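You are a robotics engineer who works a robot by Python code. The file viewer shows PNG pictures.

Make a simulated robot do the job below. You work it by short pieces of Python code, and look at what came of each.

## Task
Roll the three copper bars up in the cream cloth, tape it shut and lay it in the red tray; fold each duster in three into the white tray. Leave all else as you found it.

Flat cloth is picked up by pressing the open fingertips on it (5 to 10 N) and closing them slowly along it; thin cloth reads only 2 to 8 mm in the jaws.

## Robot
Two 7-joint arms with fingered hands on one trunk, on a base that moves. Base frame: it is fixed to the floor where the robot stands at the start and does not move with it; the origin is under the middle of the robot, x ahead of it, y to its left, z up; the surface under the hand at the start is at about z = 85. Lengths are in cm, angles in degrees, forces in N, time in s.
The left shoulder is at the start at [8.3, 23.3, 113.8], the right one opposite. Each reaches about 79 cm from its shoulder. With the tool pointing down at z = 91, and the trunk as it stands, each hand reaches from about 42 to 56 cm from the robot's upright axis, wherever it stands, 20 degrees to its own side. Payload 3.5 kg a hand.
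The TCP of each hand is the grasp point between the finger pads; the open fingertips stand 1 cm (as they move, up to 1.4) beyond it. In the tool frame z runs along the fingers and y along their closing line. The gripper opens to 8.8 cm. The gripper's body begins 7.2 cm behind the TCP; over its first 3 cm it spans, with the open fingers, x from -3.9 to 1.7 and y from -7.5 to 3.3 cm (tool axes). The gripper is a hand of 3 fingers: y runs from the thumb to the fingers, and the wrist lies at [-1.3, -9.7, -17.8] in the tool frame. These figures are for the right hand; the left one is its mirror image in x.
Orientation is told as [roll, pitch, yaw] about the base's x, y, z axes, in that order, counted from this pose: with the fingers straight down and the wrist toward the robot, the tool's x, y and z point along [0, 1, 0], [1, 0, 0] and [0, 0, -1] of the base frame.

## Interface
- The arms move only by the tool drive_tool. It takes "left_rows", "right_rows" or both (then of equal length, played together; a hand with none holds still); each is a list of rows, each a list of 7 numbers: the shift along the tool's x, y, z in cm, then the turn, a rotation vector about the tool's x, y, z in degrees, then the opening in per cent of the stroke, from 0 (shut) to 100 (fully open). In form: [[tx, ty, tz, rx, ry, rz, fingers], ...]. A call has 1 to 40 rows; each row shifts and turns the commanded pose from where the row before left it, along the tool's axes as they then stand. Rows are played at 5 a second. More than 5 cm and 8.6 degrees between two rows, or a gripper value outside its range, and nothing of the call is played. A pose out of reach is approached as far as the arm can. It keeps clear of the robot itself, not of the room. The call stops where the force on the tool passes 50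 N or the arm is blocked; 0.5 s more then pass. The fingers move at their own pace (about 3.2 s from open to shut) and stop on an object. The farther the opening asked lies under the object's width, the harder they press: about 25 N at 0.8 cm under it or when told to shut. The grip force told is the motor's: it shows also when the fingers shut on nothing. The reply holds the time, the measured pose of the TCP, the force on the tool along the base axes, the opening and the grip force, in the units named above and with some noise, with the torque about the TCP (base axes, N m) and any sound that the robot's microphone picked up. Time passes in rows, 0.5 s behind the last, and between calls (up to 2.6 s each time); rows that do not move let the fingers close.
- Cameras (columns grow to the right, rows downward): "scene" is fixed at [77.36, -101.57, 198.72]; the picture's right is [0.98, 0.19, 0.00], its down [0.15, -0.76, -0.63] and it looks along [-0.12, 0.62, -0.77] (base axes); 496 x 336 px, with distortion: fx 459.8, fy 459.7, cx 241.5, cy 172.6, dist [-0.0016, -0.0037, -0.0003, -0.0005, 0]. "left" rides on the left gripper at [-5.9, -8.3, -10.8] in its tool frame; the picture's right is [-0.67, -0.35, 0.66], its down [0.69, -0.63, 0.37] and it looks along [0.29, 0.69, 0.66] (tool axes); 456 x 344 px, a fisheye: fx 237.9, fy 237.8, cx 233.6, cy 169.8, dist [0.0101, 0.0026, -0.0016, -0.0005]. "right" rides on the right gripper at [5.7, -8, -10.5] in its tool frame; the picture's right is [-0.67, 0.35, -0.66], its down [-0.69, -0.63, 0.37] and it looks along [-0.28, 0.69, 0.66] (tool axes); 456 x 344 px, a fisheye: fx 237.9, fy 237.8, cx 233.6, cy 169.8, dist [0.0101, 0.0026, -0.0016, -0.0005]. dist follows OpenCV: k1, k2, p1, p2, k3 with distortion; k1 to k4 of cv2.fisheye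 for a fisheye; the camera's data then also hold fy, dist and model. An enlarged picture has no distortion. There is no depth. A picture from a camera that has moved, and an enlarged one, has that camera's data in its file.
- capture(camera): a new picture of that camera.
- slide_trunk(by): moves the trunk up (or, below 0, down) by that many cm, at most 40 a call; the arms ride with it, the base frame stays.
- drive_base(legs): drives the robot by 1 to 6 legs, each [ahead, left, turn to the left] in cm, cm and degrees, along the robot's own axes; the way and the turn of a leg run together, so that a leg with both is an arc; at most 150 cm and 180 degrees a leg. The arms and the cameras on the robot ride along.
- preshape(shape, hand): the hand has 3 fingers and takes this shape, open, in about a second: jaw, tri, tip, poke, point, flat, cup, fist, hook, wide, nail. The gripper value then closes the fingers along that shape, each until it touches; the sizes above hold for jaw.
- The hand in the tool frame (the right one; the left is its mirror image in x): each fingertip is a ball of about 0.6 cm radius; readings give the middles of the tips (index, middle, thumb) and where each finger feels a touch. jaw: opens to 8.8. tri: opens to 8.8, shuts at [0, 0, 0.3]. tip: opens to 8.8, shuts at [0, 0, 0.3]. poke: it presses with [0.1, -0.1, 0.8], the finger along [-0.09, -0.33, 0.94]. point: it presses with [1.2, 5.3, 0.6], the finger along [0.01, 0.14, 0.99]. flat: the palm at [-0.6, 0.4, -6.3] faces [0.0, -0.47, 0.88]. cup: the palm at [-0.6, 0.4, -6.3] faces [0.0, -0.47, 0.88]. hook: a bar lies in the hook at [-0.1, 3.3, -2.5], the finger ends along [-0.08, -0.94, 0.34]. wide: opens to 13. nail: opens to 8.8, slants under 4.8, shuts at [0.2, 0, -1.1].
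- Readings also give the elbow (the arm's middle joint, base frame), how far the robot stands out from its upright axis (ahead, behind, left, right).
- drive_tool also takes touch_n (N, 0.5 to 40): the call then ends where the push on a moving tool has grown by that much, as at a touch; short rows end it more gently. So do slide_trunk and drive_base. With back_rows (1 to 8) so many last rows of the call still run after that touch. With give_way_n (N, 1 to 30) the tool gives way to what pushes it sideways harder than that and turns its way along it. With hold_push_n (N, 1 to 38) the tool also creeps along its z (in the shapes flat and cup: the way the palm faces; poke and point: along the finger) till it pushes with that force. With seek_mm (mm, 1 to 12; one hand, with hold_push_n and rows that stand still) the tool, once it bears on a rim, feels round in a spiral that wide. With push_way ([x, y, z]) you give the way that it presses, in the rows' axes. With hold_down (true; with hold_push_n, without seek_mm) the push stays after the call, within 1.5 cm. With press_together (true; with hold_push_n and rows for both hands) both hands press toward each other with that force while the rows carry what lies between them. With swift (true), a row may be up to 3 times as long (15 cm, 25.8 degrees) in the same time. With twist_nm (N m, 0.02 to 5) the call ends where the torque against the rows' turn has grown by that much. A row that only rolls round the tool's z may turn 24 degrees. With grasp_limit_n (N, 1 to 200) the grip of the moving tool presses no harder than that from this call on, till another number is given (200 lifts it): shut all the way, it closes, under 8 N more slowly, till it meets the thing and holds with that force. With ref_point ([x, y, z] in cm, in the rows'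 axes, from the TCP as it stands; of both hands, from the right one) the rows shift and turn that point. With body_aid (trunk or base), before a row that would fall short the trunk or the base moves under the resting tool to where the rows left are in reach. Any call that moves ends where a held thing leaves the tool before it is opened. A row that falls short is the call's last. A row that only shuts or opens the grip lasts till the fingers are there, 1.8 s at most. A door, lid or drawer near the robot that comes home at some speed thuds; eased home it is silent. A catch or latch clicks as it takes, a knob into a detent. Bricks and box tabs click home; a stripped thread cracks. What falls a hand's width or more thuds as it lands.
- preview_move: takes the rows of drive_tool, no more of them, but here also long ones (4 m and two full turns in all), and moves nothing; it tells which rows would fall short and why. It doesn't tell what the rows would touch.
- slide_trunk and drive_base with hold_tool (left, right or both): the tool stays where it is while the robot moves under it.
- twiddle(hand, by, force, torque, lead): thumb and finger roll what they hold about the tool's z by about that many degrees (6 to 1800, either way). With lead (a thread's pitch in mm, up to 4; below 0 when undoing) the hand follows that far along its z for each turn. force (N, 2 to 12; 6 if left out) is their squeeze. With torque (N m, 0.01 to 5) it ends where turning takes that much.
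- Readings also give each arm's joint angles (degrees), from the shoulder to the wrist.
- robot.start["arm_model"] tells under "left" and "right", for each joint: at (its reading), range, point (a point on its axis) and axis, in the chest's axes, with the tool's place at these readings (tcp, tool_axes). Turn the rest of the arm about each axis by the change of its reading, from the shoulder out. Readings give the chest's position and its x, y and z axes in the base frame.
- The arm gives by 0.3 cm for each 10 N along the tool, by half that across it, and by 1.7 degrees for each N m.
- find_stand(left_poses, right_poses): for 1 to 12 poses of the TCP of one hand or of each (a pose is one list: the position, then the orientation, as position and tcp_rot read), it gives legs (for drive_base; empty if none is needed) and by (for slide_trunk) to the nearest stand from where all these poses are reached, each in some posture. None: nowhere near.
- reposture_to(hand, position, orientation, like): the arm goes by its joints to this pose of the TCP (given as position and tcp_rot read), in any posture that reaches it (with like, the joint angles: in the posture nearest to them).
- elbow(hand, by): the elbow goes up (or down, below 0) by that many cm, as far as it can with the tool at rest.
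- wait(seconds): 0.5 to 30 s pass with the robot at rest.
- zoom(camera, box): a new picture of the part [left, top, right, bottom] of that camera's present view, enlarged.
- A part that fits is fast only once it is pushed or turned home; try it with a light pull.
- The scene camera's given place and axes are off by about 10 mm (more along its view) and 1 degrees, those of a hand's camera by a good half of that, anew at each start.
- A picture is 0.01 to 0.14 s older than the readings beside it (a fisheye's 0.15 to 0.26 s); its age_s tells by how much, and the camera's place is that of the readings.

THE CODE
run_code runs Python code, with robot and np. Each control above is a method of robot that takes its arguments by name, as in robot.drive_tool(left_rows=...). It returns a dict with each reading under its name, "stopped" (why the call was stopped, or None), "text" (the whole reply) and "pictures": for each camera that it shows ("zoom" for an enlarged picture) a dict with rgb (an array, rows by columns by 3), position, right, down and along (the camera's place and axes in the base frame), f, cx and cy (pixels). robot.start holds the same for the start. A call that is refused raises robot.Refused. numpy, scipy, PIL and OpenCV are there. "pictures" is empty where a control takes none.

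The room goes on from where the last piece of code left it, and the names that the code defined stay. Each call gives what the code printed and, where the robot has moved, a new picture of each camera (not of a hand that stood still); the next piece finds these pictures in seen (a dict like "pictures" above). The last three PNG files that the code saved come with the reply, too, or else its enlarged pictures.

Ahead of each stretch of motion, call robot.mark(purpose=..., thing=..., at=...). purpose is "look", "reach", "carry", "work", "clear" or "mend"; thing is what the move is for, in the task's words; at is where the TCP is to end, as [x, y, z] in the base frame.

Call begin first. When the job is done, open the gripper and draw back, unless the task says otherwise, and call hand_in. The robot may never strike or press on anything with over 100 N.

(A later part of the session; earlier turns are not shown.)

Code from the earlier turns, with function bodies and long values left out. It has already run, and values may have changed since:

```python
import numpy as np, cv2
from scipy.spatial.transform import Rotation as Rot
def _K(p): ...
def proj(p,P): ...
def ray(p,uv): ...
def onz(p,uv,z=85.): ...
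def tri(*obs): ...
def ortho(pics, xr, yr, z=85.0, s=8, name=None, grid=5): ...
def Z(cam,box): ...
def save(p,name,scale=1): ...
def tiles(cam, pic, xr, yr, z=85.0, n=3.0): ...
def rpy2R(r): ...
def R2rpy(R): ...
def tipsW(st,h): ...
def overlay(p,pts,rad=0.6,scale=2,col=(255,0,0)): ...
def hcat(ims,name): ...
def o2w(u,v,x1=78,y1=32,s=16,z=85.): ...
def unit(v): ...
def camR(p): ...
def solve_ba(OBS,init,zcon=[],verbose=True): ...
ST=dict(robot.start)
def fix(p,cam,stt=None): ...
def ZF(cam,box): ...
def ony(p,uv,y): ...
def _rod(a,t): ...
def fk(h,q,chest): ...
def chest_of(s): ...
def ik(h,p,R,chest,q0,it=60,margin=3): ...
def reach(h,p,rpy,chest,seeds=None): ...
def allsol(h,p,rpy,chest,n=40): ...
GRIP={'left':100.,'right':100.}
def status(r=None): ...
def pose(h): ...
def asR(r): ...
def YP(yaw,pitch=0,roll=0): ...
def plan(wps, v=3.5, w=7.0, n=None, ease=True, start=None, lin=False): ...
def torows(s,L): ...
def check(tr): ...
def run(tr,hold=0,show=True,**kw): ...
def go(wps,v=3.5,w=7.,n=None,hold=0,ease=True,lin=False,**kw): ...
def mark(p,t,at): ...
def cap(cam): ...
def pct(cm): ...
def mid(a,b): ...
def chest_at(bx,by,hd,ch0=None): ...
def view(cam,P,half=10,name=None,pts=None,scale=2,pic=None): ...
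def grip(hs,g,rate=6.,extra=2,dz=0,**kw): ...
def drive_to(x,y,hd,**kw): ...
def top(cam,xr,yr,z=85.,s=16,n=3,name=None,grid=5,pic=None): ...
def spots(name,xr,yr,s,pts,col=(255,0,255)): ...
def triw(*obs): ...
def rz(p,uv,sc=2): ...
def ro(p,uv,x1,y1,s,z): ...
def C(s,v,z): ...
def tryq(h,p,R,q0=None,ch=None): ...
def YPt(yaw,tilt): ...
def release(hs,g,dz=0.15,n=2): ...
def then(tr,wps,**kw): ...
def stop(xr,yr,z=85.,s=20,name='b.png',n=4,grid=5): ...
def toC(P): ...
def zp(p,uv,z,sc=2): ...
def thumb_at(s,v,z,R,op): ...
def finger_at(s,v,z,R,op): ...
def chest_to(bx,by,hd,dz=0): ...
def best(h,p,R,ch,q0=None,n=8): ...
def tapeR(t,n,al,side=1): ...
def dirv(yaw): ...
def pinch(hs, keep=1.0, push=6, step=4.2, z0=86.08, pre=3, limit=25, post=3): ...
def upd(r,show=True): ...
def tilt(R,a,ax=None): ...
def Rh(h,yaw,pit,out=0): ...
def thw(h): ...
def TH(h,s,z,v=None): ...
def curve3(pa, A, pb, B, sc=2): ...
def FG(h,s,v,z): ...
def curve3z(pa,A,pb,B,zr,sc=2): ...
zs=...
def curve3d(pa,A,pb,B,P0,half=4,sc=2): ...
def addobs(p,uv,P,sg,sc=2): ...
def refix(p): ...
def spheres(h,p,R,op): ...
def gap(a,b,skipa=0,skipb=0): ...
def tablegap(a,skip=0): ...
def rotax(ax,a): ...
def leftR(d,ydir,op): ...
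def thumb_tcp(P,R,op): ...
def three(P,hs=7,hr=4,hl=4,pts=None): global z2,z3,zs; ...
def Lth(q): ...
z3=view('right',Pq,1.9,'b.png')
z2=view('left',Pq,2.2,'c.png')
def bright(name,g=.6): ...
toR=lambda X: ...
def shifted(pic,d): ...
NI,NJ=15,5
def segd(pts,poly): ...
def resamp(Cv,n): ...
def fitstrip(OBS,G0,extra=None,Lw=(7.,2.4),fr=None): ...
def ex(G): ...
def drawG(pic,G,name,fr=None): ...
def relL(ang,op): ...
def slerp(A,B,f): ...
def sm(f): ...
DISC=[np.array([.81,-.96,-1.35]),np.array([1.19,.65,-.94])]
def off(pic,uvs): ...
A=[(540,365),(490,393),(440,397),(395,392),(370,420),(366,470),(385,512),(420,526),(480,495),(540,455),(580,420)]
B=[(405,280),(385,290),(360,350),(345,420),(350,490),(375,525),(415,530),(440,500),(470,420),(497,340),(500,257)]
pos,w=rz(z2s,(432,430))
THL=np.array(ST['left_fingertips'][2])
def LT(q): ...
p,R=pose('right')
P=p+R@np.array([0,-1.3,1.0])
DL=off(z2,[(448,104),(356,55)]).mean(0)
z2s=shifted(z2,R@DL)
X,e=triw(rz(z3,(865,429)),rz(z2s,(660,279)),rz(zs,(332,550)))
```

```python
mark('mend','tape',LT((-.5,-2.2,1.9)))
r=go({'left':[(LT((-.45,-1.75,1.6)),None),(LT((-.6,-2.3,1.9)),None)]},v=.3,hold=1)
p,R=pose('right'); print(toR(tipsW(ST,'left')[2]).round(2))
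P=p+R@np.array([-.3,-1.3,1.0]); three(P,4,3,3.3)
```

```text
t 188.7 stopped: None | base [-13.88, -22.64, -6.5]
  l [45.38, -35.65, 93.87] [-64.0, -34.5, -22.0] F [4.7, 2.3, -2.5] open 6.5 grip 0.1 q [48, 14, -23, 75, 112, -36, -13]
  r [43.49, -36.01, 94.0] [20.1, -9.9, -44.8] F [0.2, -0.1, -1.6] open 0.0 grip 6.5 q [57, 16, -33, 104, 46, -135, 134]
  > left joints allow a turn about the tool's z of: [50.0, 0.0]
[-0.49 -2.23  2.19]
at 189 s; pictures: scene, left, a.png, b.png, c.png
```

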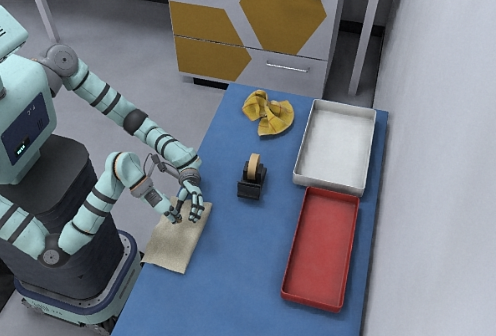

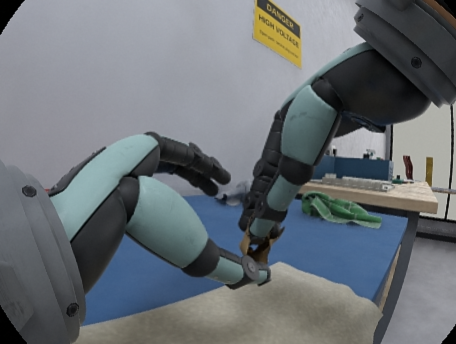

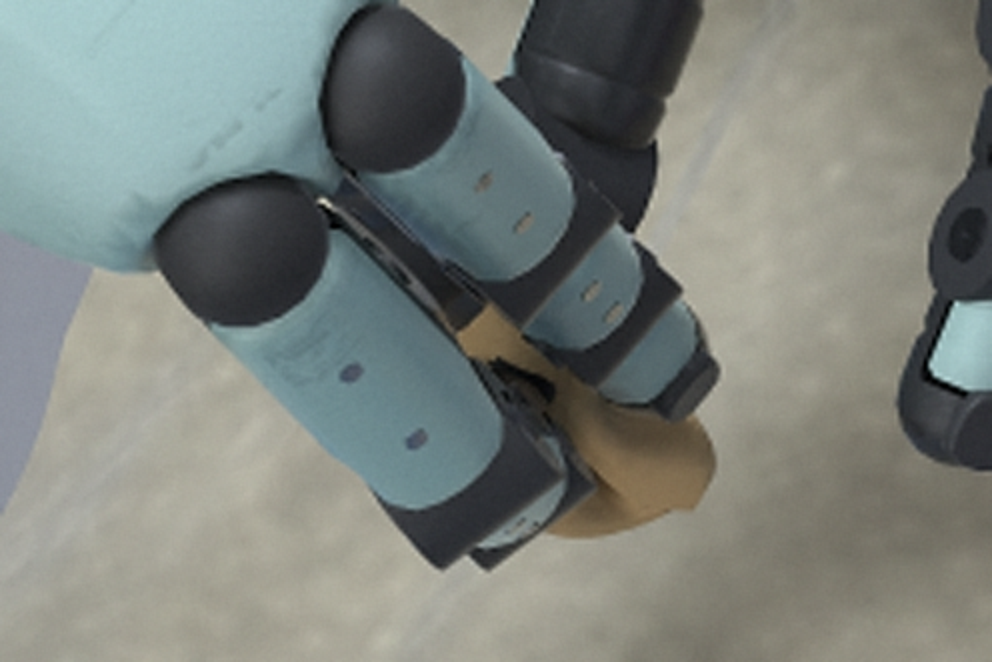

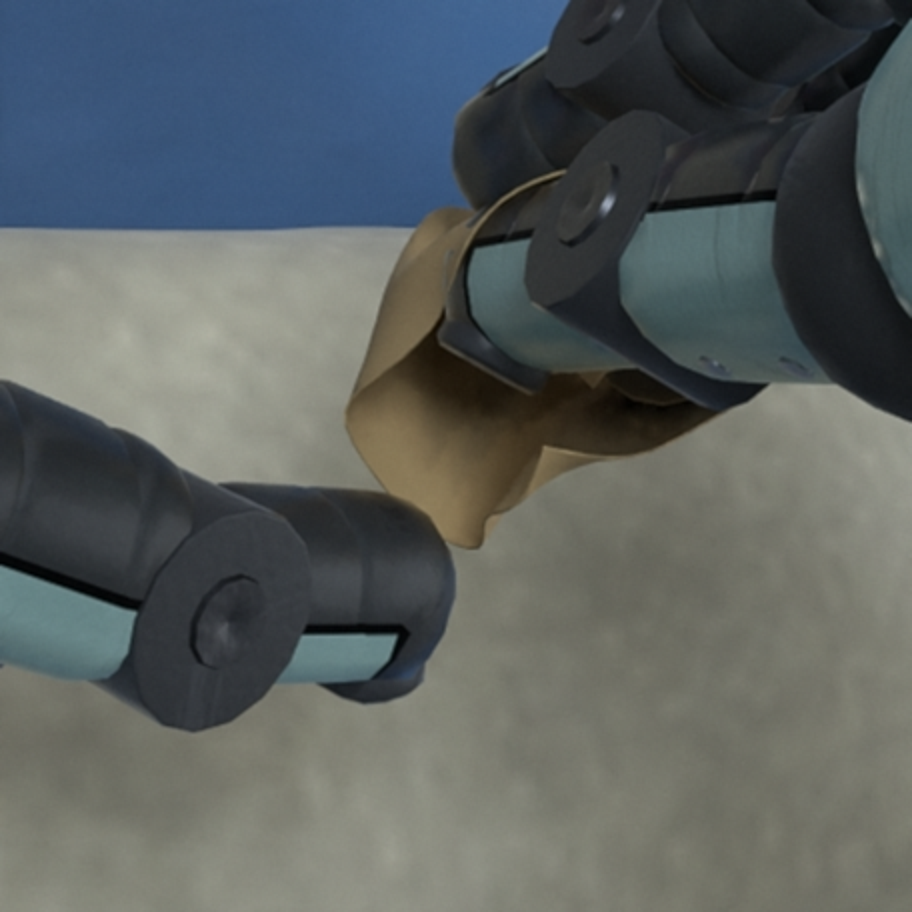

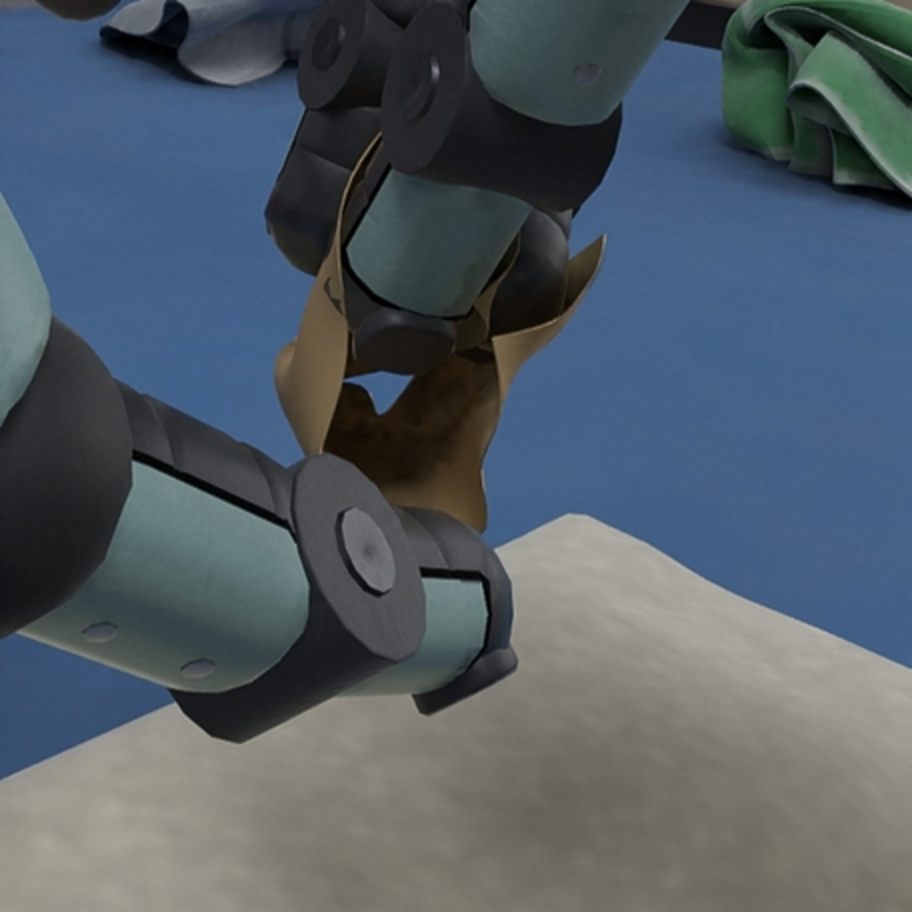

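```python
print('right cam',off(z3,[(588,202),(600,18)]).round(2)); print('left cam',off(z2,[(423,88),(328,42)]).round(2))
DL=off(z2,[(423,88),(328,42)]).mean(0); z2s=shifted(z2,R@DL)
for nm,a,b in [('B near corner',(545,446),(492,336)),('near bottom',(482,545),(485,530)),('kink',(347,415),(320,452)),('left thumb disc',(230,620),(368,550)),('far kink',(440,210),(278,360))]:
    X,e=triw(rz(z3,a),rz(z2s,b)); print(nm,toR(X).round(2),e.round(3))
X,e=triw(rz(zs,(693,510)),rz(z2s,(350,383))); print('far bottom',toR(X).round(2),e.round(2))
X,e=triw(rz(zs,(693,510)),rz(z2s,(378,412))); print('far bottom2',toR(X).round(2),e.round(2))
za=view('scene',p+R@np.array([-0.8,-.8,1]),2.6,'a.png'); bright('a.png',.7)
zb=view('right',p+R@np.array([-0.6,-1.,1.2]),1.9,'b.png'); bright('b.png',.5)
zc=view('left',p+R@np.array([-.6,-.6,1.2]),2,'c.png'); bright('c.png',.45)
```

```text
right cam [[-0.05  0.02 -0.04]
 [-0.02  0.07 -0.07]]
left cam [[-0.06 -0.02 -0.02]
 [-0.11 -0.02 -0.02]]
B near corner [-0.41 -1.59  0.13] [0.02 0.02]
near bottom [-1.18 -1.53  1.76] [0.02 0.02]
kink [ 0.36 -1.53  1.61] [0.02 0.02]
left thumb disc [ 0.52 -3.44  1.12] [0.03 0.03]
far kink [0.31 0.62 2.08] [0. 0.]
far bottom [-0.22  0.67  2.11] [0.22 0.22]
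far bottom2 [-0.38  0.49  2.22] [0.37 0.37]
at 189 s; pictures: a.png, b.png, c.png
```

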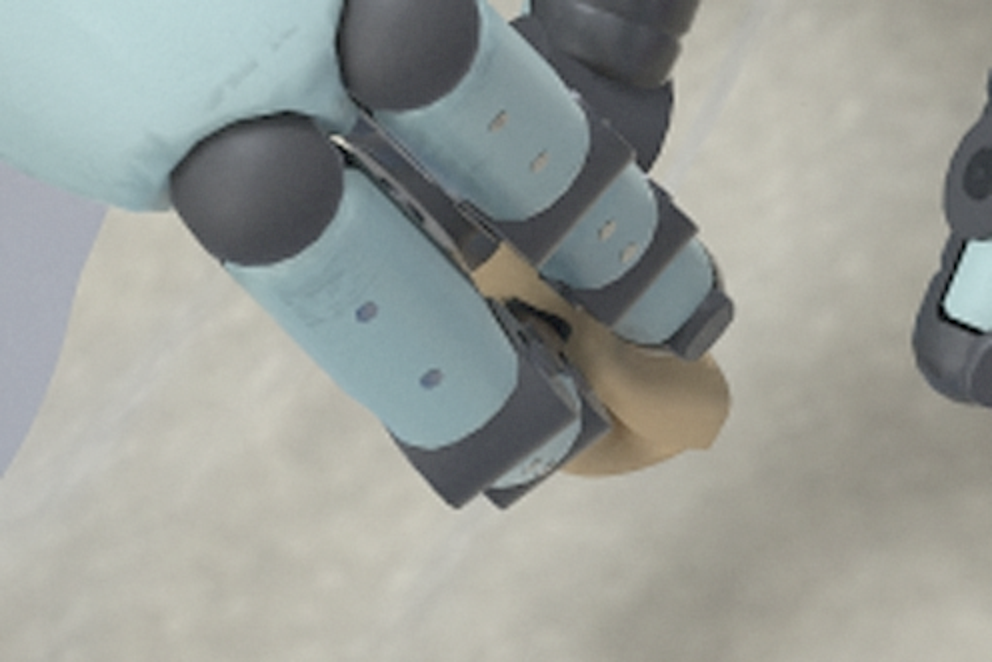

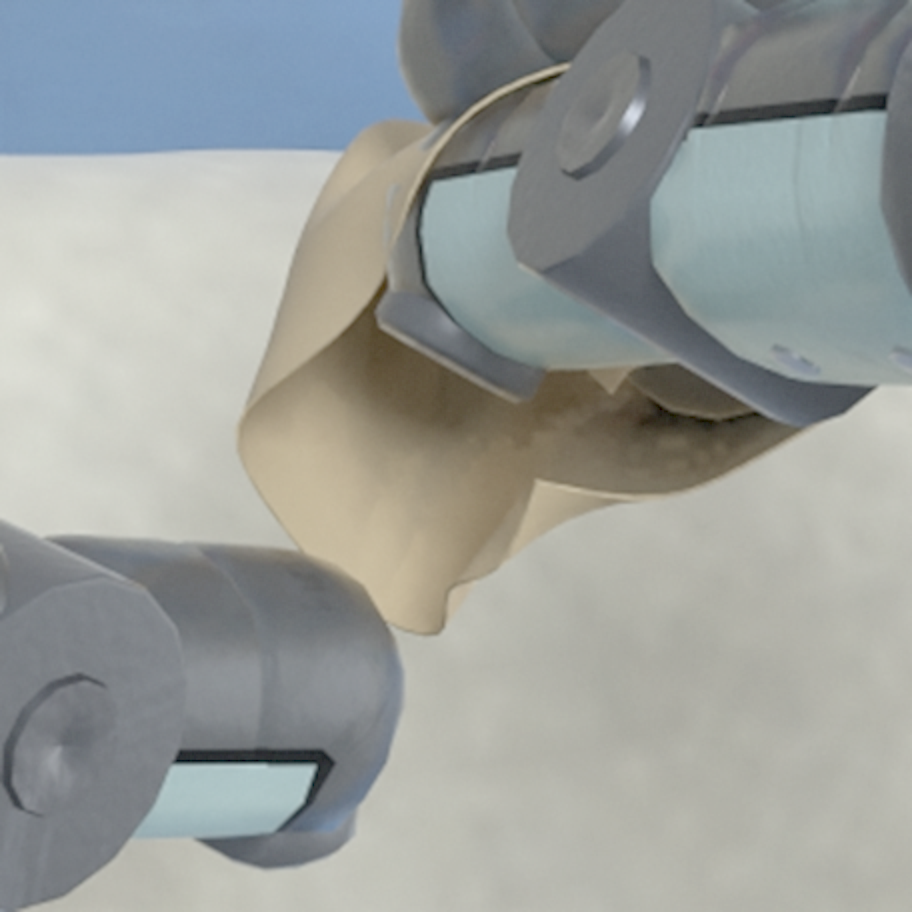

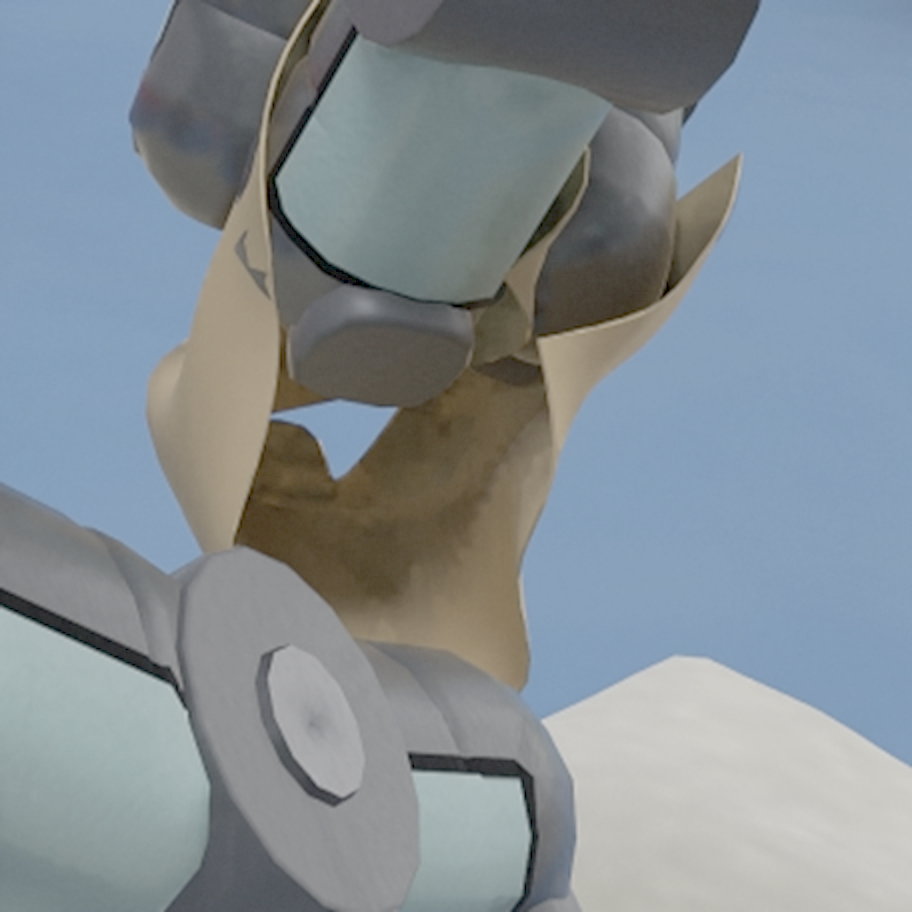

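```python
p,R=pose('right'); pl,Rl=pose('left')
a=np.radians(30-3.6*6.5); dW=Rl@np.array([0,np.sin(a),np.cos(a)]); print('d now',(R.T@dW).round(2))
print('thumb by discs',unit(np.array([-.57,-2.25,2.17])-(np.array([.52,-3.44,1.12])+.8*(R.T@Rl)[:,0])).round(2))
for phi in (15,25,35,45):
    R2=R@Rot.from_euler('z',phi,degrees=True).as_matrix(); Rq=R2.T@Rl; d2=R2.T@dW
    out=[]
    for q in [(-.2,-2.7,1.4),(-.45,-1.4,1.45),(-.6,-.2,1.6),(-1.5,-.5,3),(-1,-.5,5)]:
        b=p+R2@thumb_tcp(np.array(q),Rq,6.6); out.append(gap(spheres('left',b,Rl,6.5),spheres('right',p,R2,0),skipa=2))
    print(phi,d2.round(2),[(float(g),int(i[0]),int(i[1])) for g,i in out],np.round(R2rpy(R2)),best('right',p,R2,chest_of(ST)))
```

```text
d now [-0.79  0.6   0.14]
thumb by discs [-0.77  0.61  0.17]
15 [-0.61  0.78  0.14] [(2.8, 4, 6), (2.6, 4, 6), (1.9, 2, 1), (2.8, 2, 0), (4.1, 2, 0)] [ 22.  -4. -59.] (array([  56.,    7.,  -26.,   97.,   44., -147.,  146.]), np.float64(0.01), array([ 14., -47.,  93.]))
25 [-0.46  0.88  0.14] [(3.7, 4, 5), (2.9, 2, 1), (1.9, 2, 1), (2.9, 3, 1), (4.2, 2, 0)] [ 22.  -1. -68.] (array([  57.,   -0.,  -20.,   93.,   42., -154.,  154.]), np.float64(0.0), array([ 14., -44.,  93.]))
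35 [-0.3   0.94  0.14] [(4.0, 2, 2), (2.9, 2, 1), (2.0, 2, 1), (3.1, 3, 1), (4.3, 2, 0)] [ 22.   3. -77.] (array([  58.,   -7.,  -13.,   88.,   39., -159.,  162.]), np.float64(0.0), array([ 14., -41.,  93.]))
45 [-0.13  0.98  0.14] [(4.1, 2, 2), (3.0, 2, 1), (2.1, 2, 1), (3.3, 3, 1), (4.5, 3, 1)] [ 21.   7. -87.] (array([  61.,  -13.,   -5.,   83.,   31., -161.,  166.]), np.float64(0.0), array([ 14., -38.,  94.]))
at 189 s; pictures: none, as the robot has not moved
```

```python
p,R=pose('right'); pl,Rl=pose('left'); THL=np.array(ST['left_fingertips'][2])
th0=R.T@(tipsW(ST,'left')[2]-p)+DL; DLW=R@DL
R2=R@Rot.from_euler('z',30,degrees=True).as_matrix()
def LT2(q,Rr): return p+Rr@np.array(q,float)-DLW-Rl@THL
tr={'left':[],'right':[]}; N=7
for i in range(1,N+1):
    f=.5*sm(i/N)+.5*i/N; Ra=slerp(R,R2,f); q=th0+(np.array([-.15,-2.5,1.25])-th0)*np.array([f,f,sm(f*1.4-.4)])+np.array([0,-.6,0])*np.sin(np.pi*f)
    tr['right'].append((p,Ra,0)); tr['left'].append((LT2(q,Ra),Rl,GRIP['left']))
tr=then(tr,{'left':[(LT2((-.27,-1.5,1.3),R2),None)],'right':[(None,None)]},v=.3)
check(tr)
mark('mend','tape',tr['left'][-1][0])
r=run(tr,hold=1)
p,R=pose('right'); print(toR(tipsW(ST,'left')[2]).round(2))
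P=p+R@np.array([-.3,-1.3,1.0]); three(P,4,3,3.3)
```

```text
preview(12 rows): every row is in reach
left fingertips at the last pose, as now bent (base frame): [[48.8, -37.1, 97.6], [49.8, -36.8, 96.6], [43.2, -34.5, 92.8]]
right fingertips at the last pose, as now bent (base frame): [[44.3, -36.1, 93.9], [42.8, -36.2, 93.4], [43.6, -35.5, 93.7]]
t 191.9 stopped: None | base [-13.88, -22.64, -6.5]
  l [46.24, -35.47, 95.18] [-63.9, -34.5, -22.1] F [2.8, 5.1, -3.1] open 6.57 grip 0.0 q [50, 15, -23, 74, 112, -36, -11]
  r [43.51, -36.01, 94.03] [22.6, 1.0, -73.1] F [-0.6, -2.2, 1.8] open 0.0 grip 6.7 q [57, -4, -17, 92, 40, -158, 158]
  > left joints allow a turn about the tool's z of: [50.0, -10.0]
  > right joints allow a turn about the tool's z of: [10.0, -130.0]
[-0.47 -1.57  1.17]
at 192 s; pictures: scene, right, left, a.png, b.png, c.png
```

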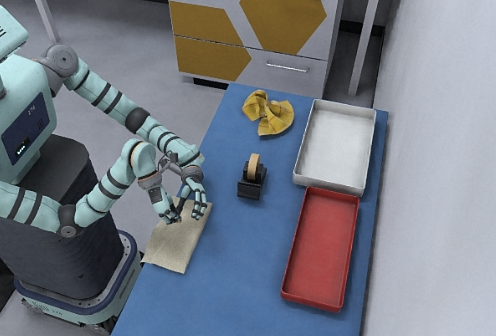

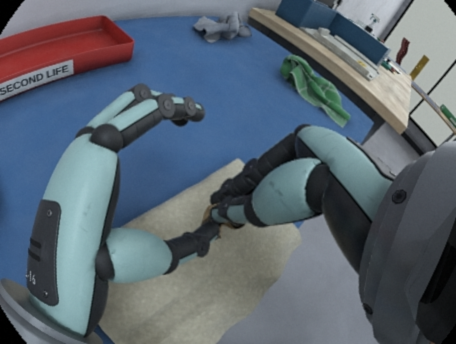

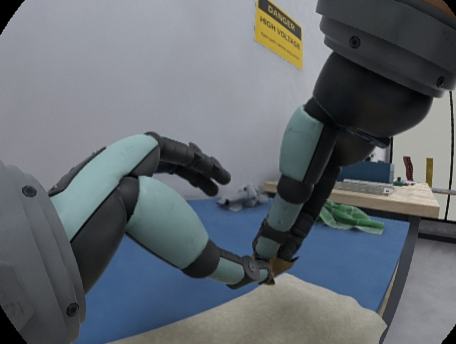

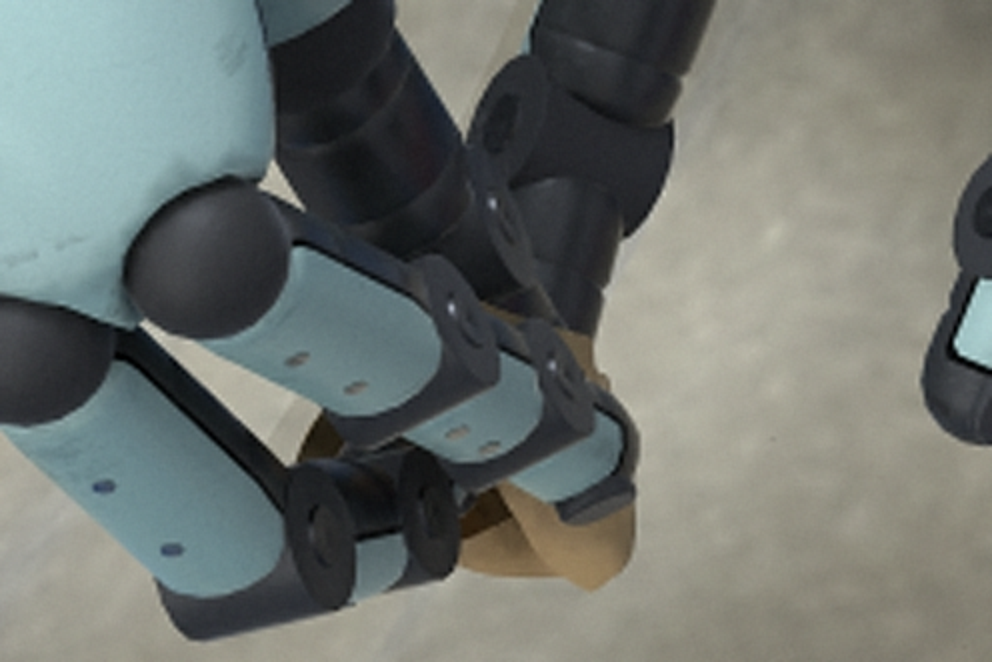

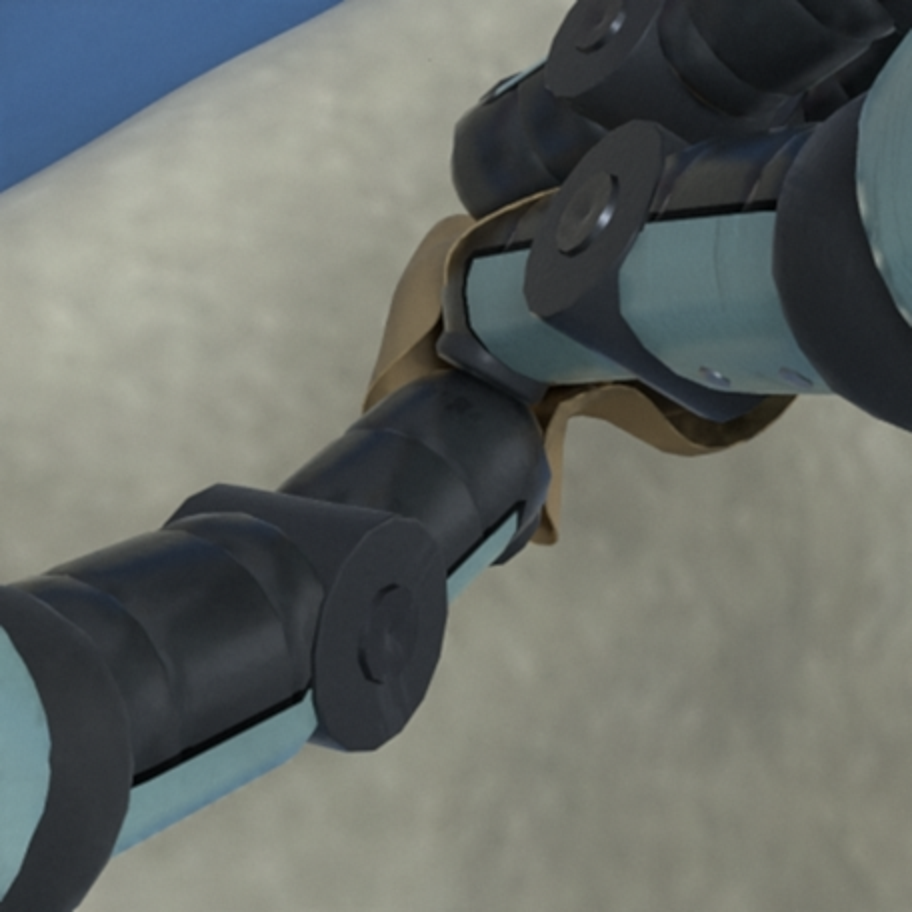

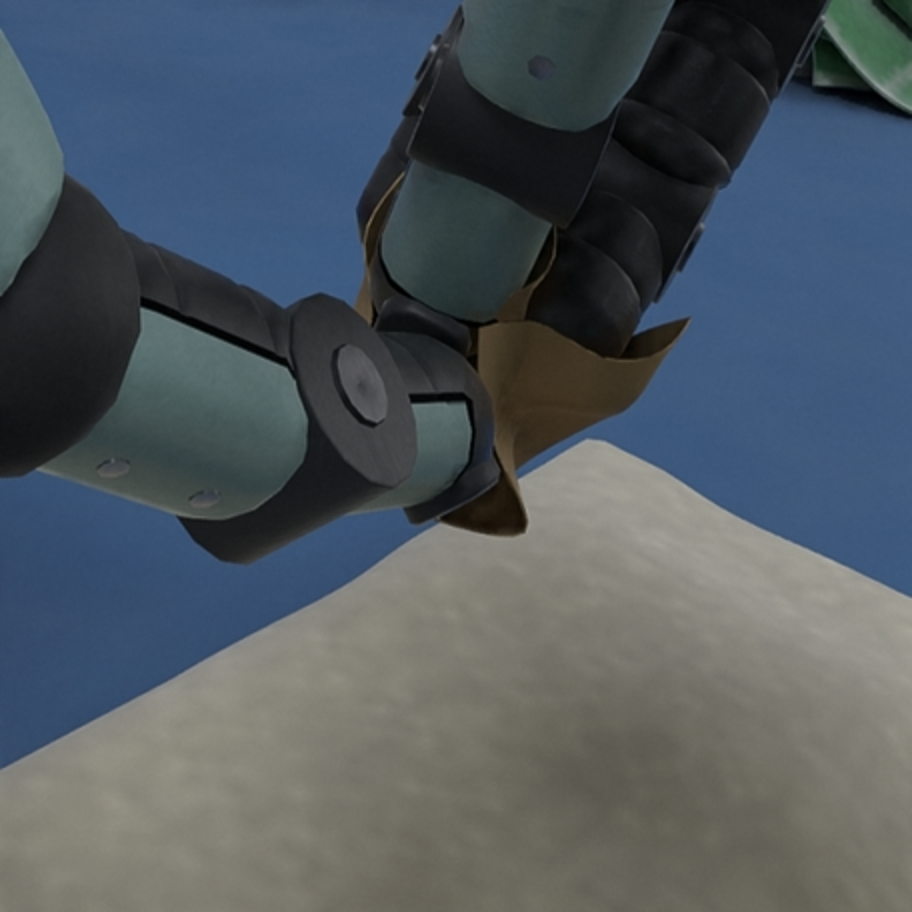

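```python
p,R=pose('right'); pl,Rl=pose('left')
mark('mend','tape',pl+R@np.array([-1.5,.35,.1]))
r=go({'left':[(pl+R@np.array([-.7,.05,.05]),None),(pl+R@np.array([-1.5,.35,.1]),None)]},v=.3,hold=1)
p,R=pose('right'); print(toR(tipsW(ST,'left')[2]).round(2))
P=p+R@np.array([-1,-1.,1.0]); three(P,4,3,3.3)
```

```text
t 193.8 stopped: None | base [-13.88, -22.64, -6.5]
  l [45.06, -36.21, 94.46] [-64.0, -34.5, -22.0] F [2.0, 4.0, -2.8] open 6.52 grip 0.1 q [48, 15, -24, 76, 110, -34, -11]
  r [43.51, -35.98, 94.01] [22.6, 1.1, -73.1] F [-1.9, 0.7, 0.1] open 0.0 grip 6.8 q [57, -4, -17, 91, 40, -158, 158]
  > left joints allow a turn about the tool's z of: [60.0, 0.0]
[-1.99 -1.15  1.29]
at 194 s; pictures: scene, left, a.png, b.png, c.png
```

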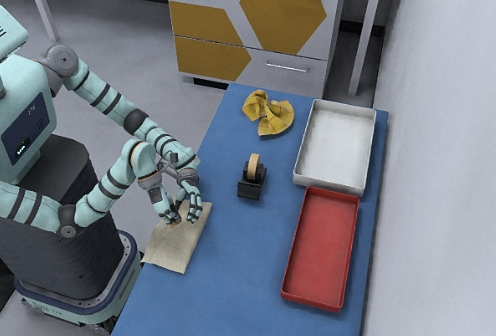

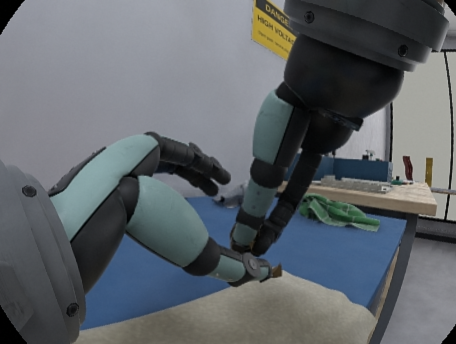

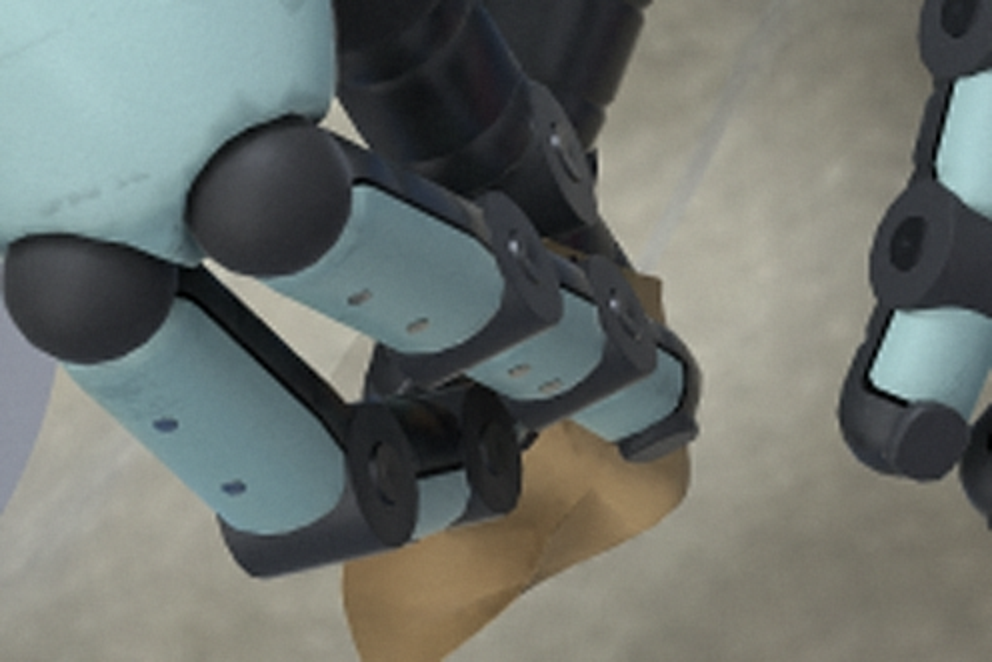

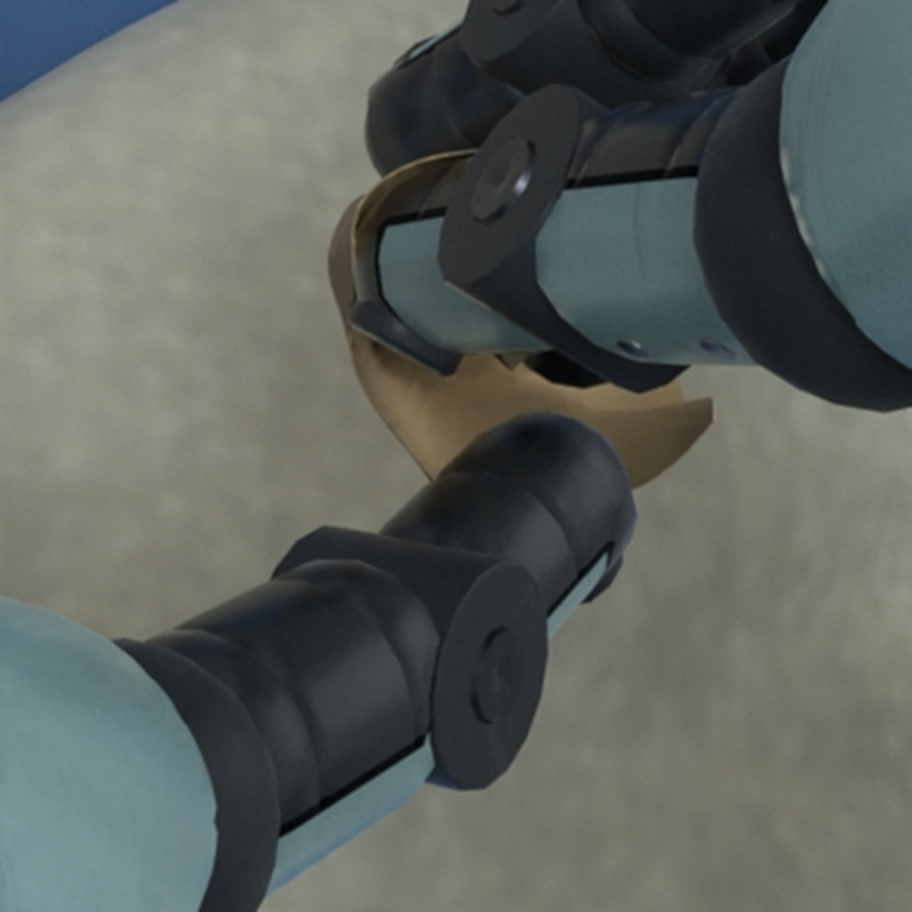

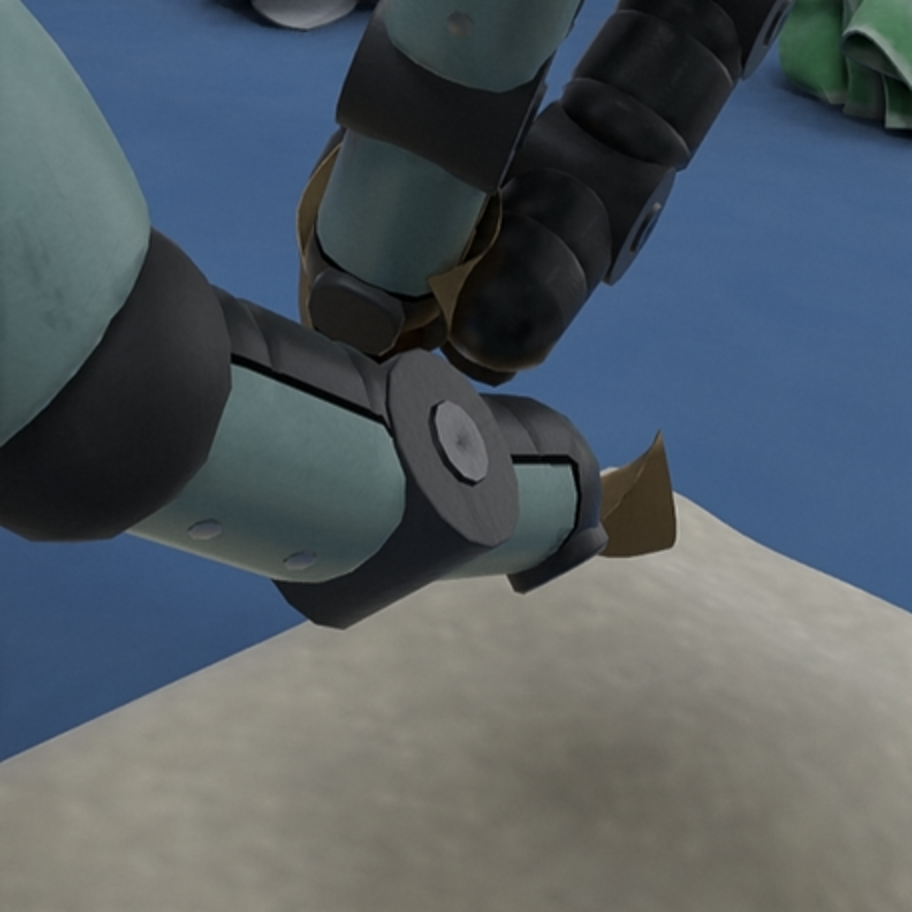

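```python
print('right cam',off(z3,[(503,178),(513,-10)]).round(2))
z2s=z2
for nm,a,b in [('B corner 1',(712,400),(659,432)),('B corner 2',(682,395),(675,545)),('left thumb disc',(497,676),(460,440))]:
    X,e=triw(rz(z3,a),rz(z2s,b)); print(nm,toR(X).round(2),e.round(3))
pl,Rl=pose('left'); print((R.T@Rl).round(2))
za=view('scene',p+R@np.array([-1.5,-.3,1.5]),4.5,'a.png'); bright('a.png',.7)
zb=view('right',p+R@np.array([-1.2,-.5,1.5]),2.2,'b.png'); bright('b.png',.5)
zc=view('left',p+R@np.array([-1.3,-.6,1.4]),2.4,'c.png'); bright('c.png',.45)
```

```text
right cam [[-0.03  0.05 -0.05]
 [-0.01  0.1  -0.09]]
B corner 1 [-2.59  0.45  0.78] [0.02 0.02]
B corner 2 [-3.17  1.26  2.02] [0.01 0.01]
left thumb disc [-1.45 -2.75  0.2 ] [0.02 0.02]
[[ 0.34  0.81 -0.48]
 [-0.01  0.51  0.86]
 [ 0.94 -0.29  0.18]]
at 194 s; pictures: a.png, b.png, c.png
```

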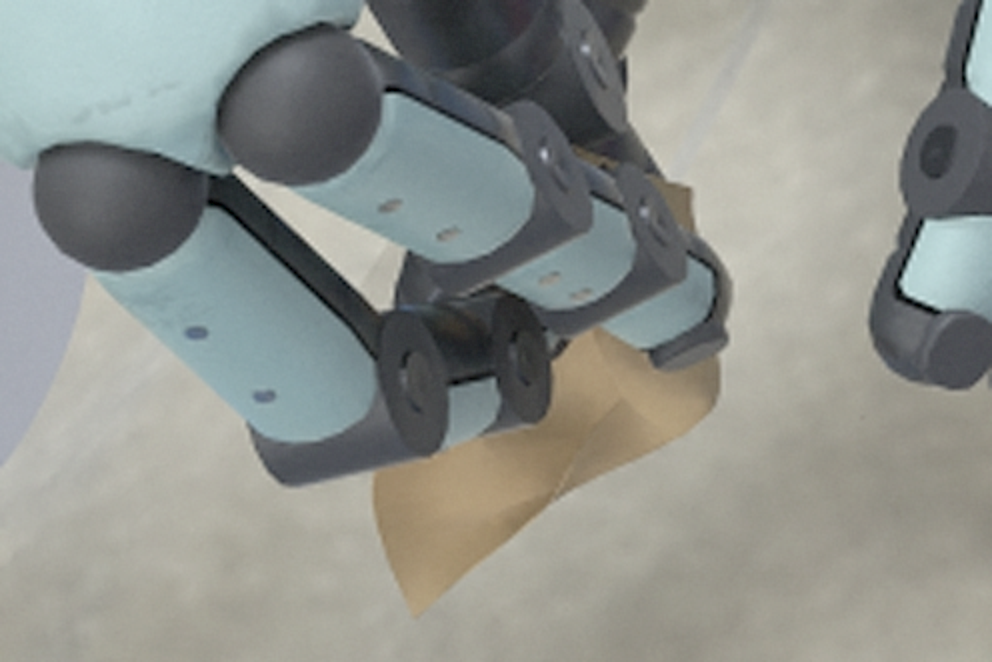

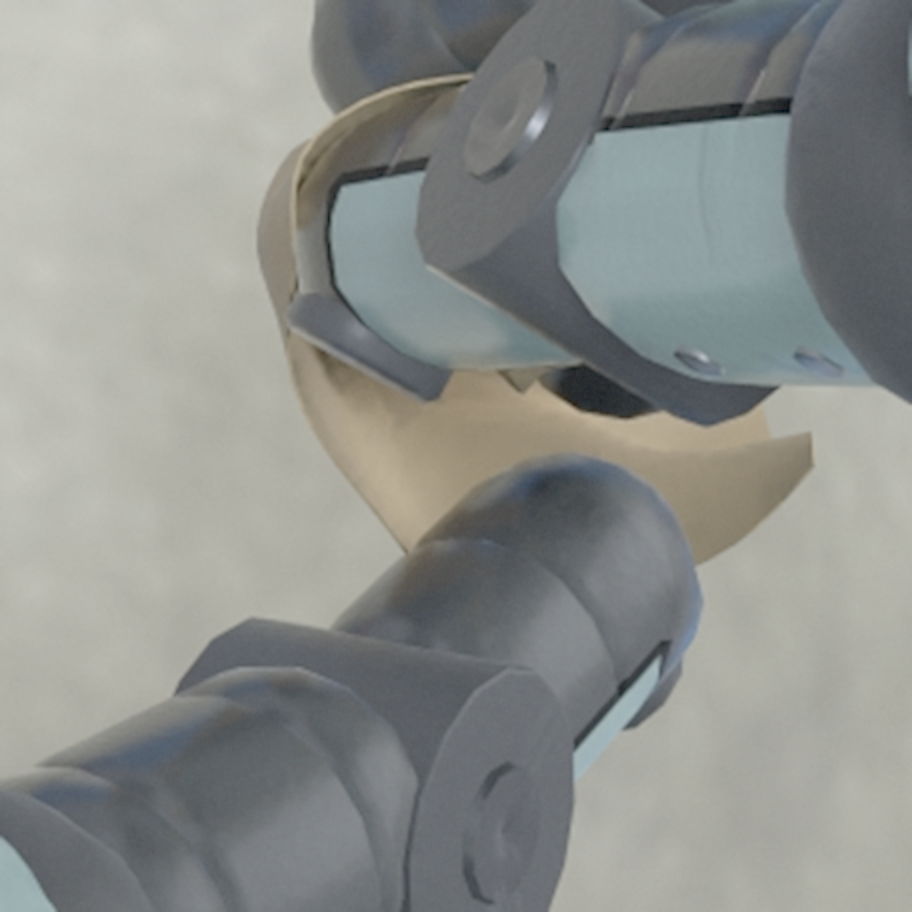

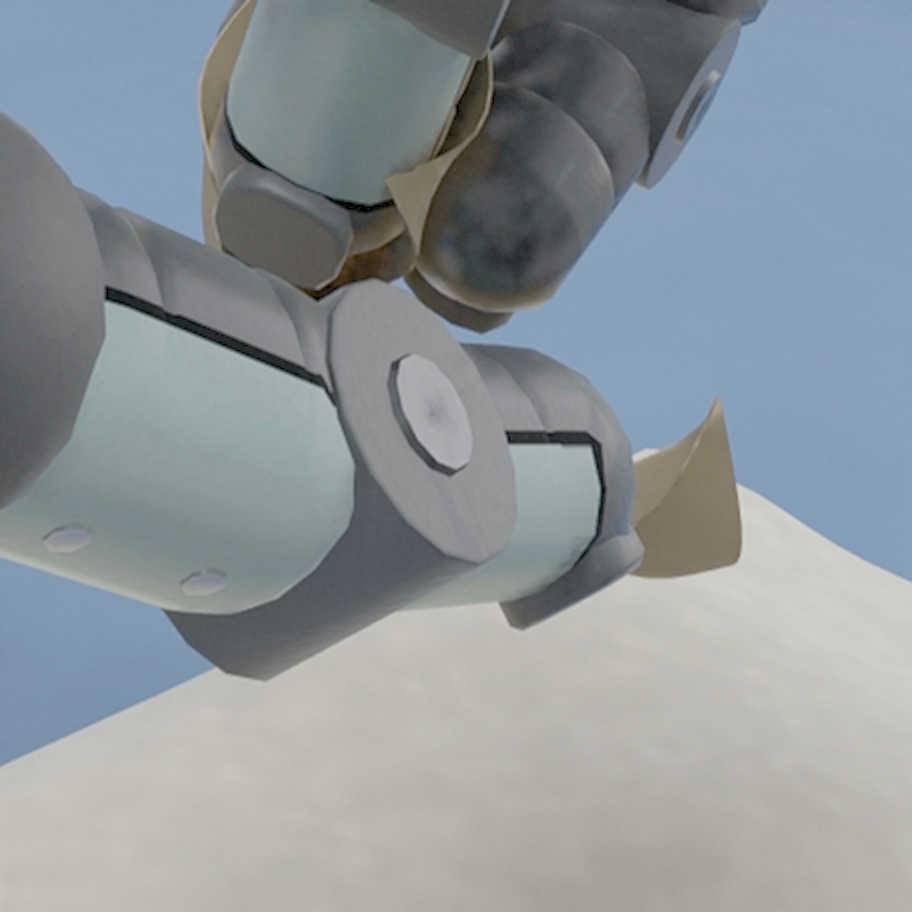

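```python
print(toR(za['position']).round(0))
pos,w=rz(za,(415,615)); d0=np.linalg.norm(pos-p)
for k in np.arange(-1,4.1,.5): X=toR(pos+w*(d0+k)); print(k,X.round(2),np.linalg.norm(X-[-2.59,.45,.78]).round(2),((proj(zb,pos+w*(d0+k))+.5)*2).round(),((proj(zc,pos+w*(d0+k))+.5)*2).round())
OBS=[(zb,0,[(470,78),(400,88),(330,125),(298,180),(295,270),(288,330),(300,400),(340,470),(408,550),(700,563),(770,520),(813,465)],None,200),
     (zc,0,[(240,5),(203,70),(205,150),(215,240),(637,520),(690,450),(718,402)],None,190),
     (za,0,[(600,160),(690,187)],None,110),
     (za,-1,[(660,450),(555,500),(480,560),(415,615)],None,110)]
N0=np.array([(.5,-.1,-.7),(.85,-.4,0),(.8,-.8,.7),(.3,-1.,1.3),(-.5,-.8,1.8),(-1.4,-.4,1.9),(-2.2,0,1.4),(-2.59,.45,.78)])
F0=np.array([(-.35,-.85,.55),(-.3,-.1,1.),(.3,.4,1.4),(.3,.9,2),(-.4,1.2,2.4),(-1.2,1.5,2.5),(-2,1.8,2.5),(-2.7,2.1,2.3)])
def ex2(G):
    X=G.reshape(-1,3); r=[]
    for c,rad in [((.04,-.41,.41),.55),((.04,-.65,0),.55),((.04,-.9,-.45),.55),((.56,.39,.41),.4),((-.82,-.04,.28),.45)]: r.append(np.minimum(0,np.linalg.norm(X-c,axis=1)-rad)*2)
    r.append((G[-1,0]-[-2.59,.45,.78])*3); r.append((G[0,-1]-[-.35,-.85,.55])*1); r.append(((proj(za,p+R@G[-1,-1])+.5)*2-[415,615])/110*3)
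    r.append([np.linalg.norm(G[0:5].reshape(-1,3)-[.3,0,.41],axis=1).min()*1.5]); return np.concatenate(r)
G,cst=fitstrip(OBS,np.linspace(resamp(N0,NI),resamp(F0,NI),NJ).transpose(1,0,2),ex2); print(cst)
for i in range(NI): print(i,G[i,0].round(2),G[i,2].round(2),G[i,4].round(2))
drawG(za,G,'a.png'); drawG(zb,G,'b.png'); drawG(zc,G,'c.png')
```

```text
[ 53.  70. -94.]
-1.0 [-1.68  3.23  0.03] 3.02 [952. -85.] [736.  96.]
-0.5 [-1.9   2.97  0.4 ] 2.64 [916.  -9.] [731. 165.]
0.0 [-2.11  2.7   0.77] 2.3 [880.  67.] [727. 236.]
0.5 [-2.32  2.44  1.14] 2.04 [845. 142.] [722. 309.]
1.0 [-2.54  2.18  1.51] 1.88 [810. 216.] [717. 384.]
1.5 [-2.75  1.92  1.88] 1.84 [776. 288.] [712. 462.]
2.0 [-2.96  1.66  2.25] 1.93 [742. 360.] [707. 543.]
2.5 [-3.17  1.39  2.61] 2.14 [708. 431.] [702. 626.]
3.0 [-3.39  1.13  2.98] 2.44 [675. 501.] [696. 712.]
3.5 [-3.6   0.87  3.35] 2.79 [643. 571.] [691. 801.]
4.0 [-3.81  0.61  3.72] 3.19 [610. 639.] [685. 893.]
0.5224161821860889
0 [ 0.48 -0.28 -1.09] [-0.39 -0.25 -0.27] [-0.45 -0.84  0.71]
1 [ 0.74 -0.44 -0.68] [-0.08  0.01  0.03] [-0.57 -0.42  0.99]
2 [ 0.96 -0.57 -0.24] [0.27 0.09 0.38] [-0.5   0.03  1.25]
3 [ 0.92 -0.79  0.2 ] [0.61 0.19 0.74] [-0.29  0.44  1.48]
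4 [ 0.9  -0.97  0.65] [0.83 0.09 1.18] [0.02 0.77 1.74]
5 [ 0.43 -0.93  0.78] [ 0.73 -0.17  1.61] [0.36 0.85 2.1 ]
6 [ 0.16 -1.21  1.09] [ 0.38 -0.36  1.92] [0.48 0.67 2.55]
7 [-0.33 -1.23  1.23] [-0.11 -0.37  2.04] [0.05 0.78 2.34]
8 [-0.81 -1.27  1.39] [-0.6  -0.3   2.05] [-0.35  0.85  2.04]
9 [-1.31 -1.22  1.48] [-1.09 -0.19  2.02] [-0.85  0.98  1.99]
10 [-1.81 -1.11  1.49] [-1.57 -0.09  2.06] [-1.35  1.07  1.98]
11 [-2.27 -0.91  1.4 ] [-2.05  0.    2.13] [-1.82  1.17  2.13]
12 [-2.5  -0.53  1.15] [-2.54  0.13  2.1 ] [-2.3   1.26  2.28]
13 [-2.59 -0.08  0.89] [-2.97  0.34  1.93] [-2.74  1.33  2.53]
14 [-2.61  0.42  0.76] [-3.29  0.66  1.7 ] [-3.22  1.34  2.67]
at 194 s; pictures: a.png, b.png, c.png
```

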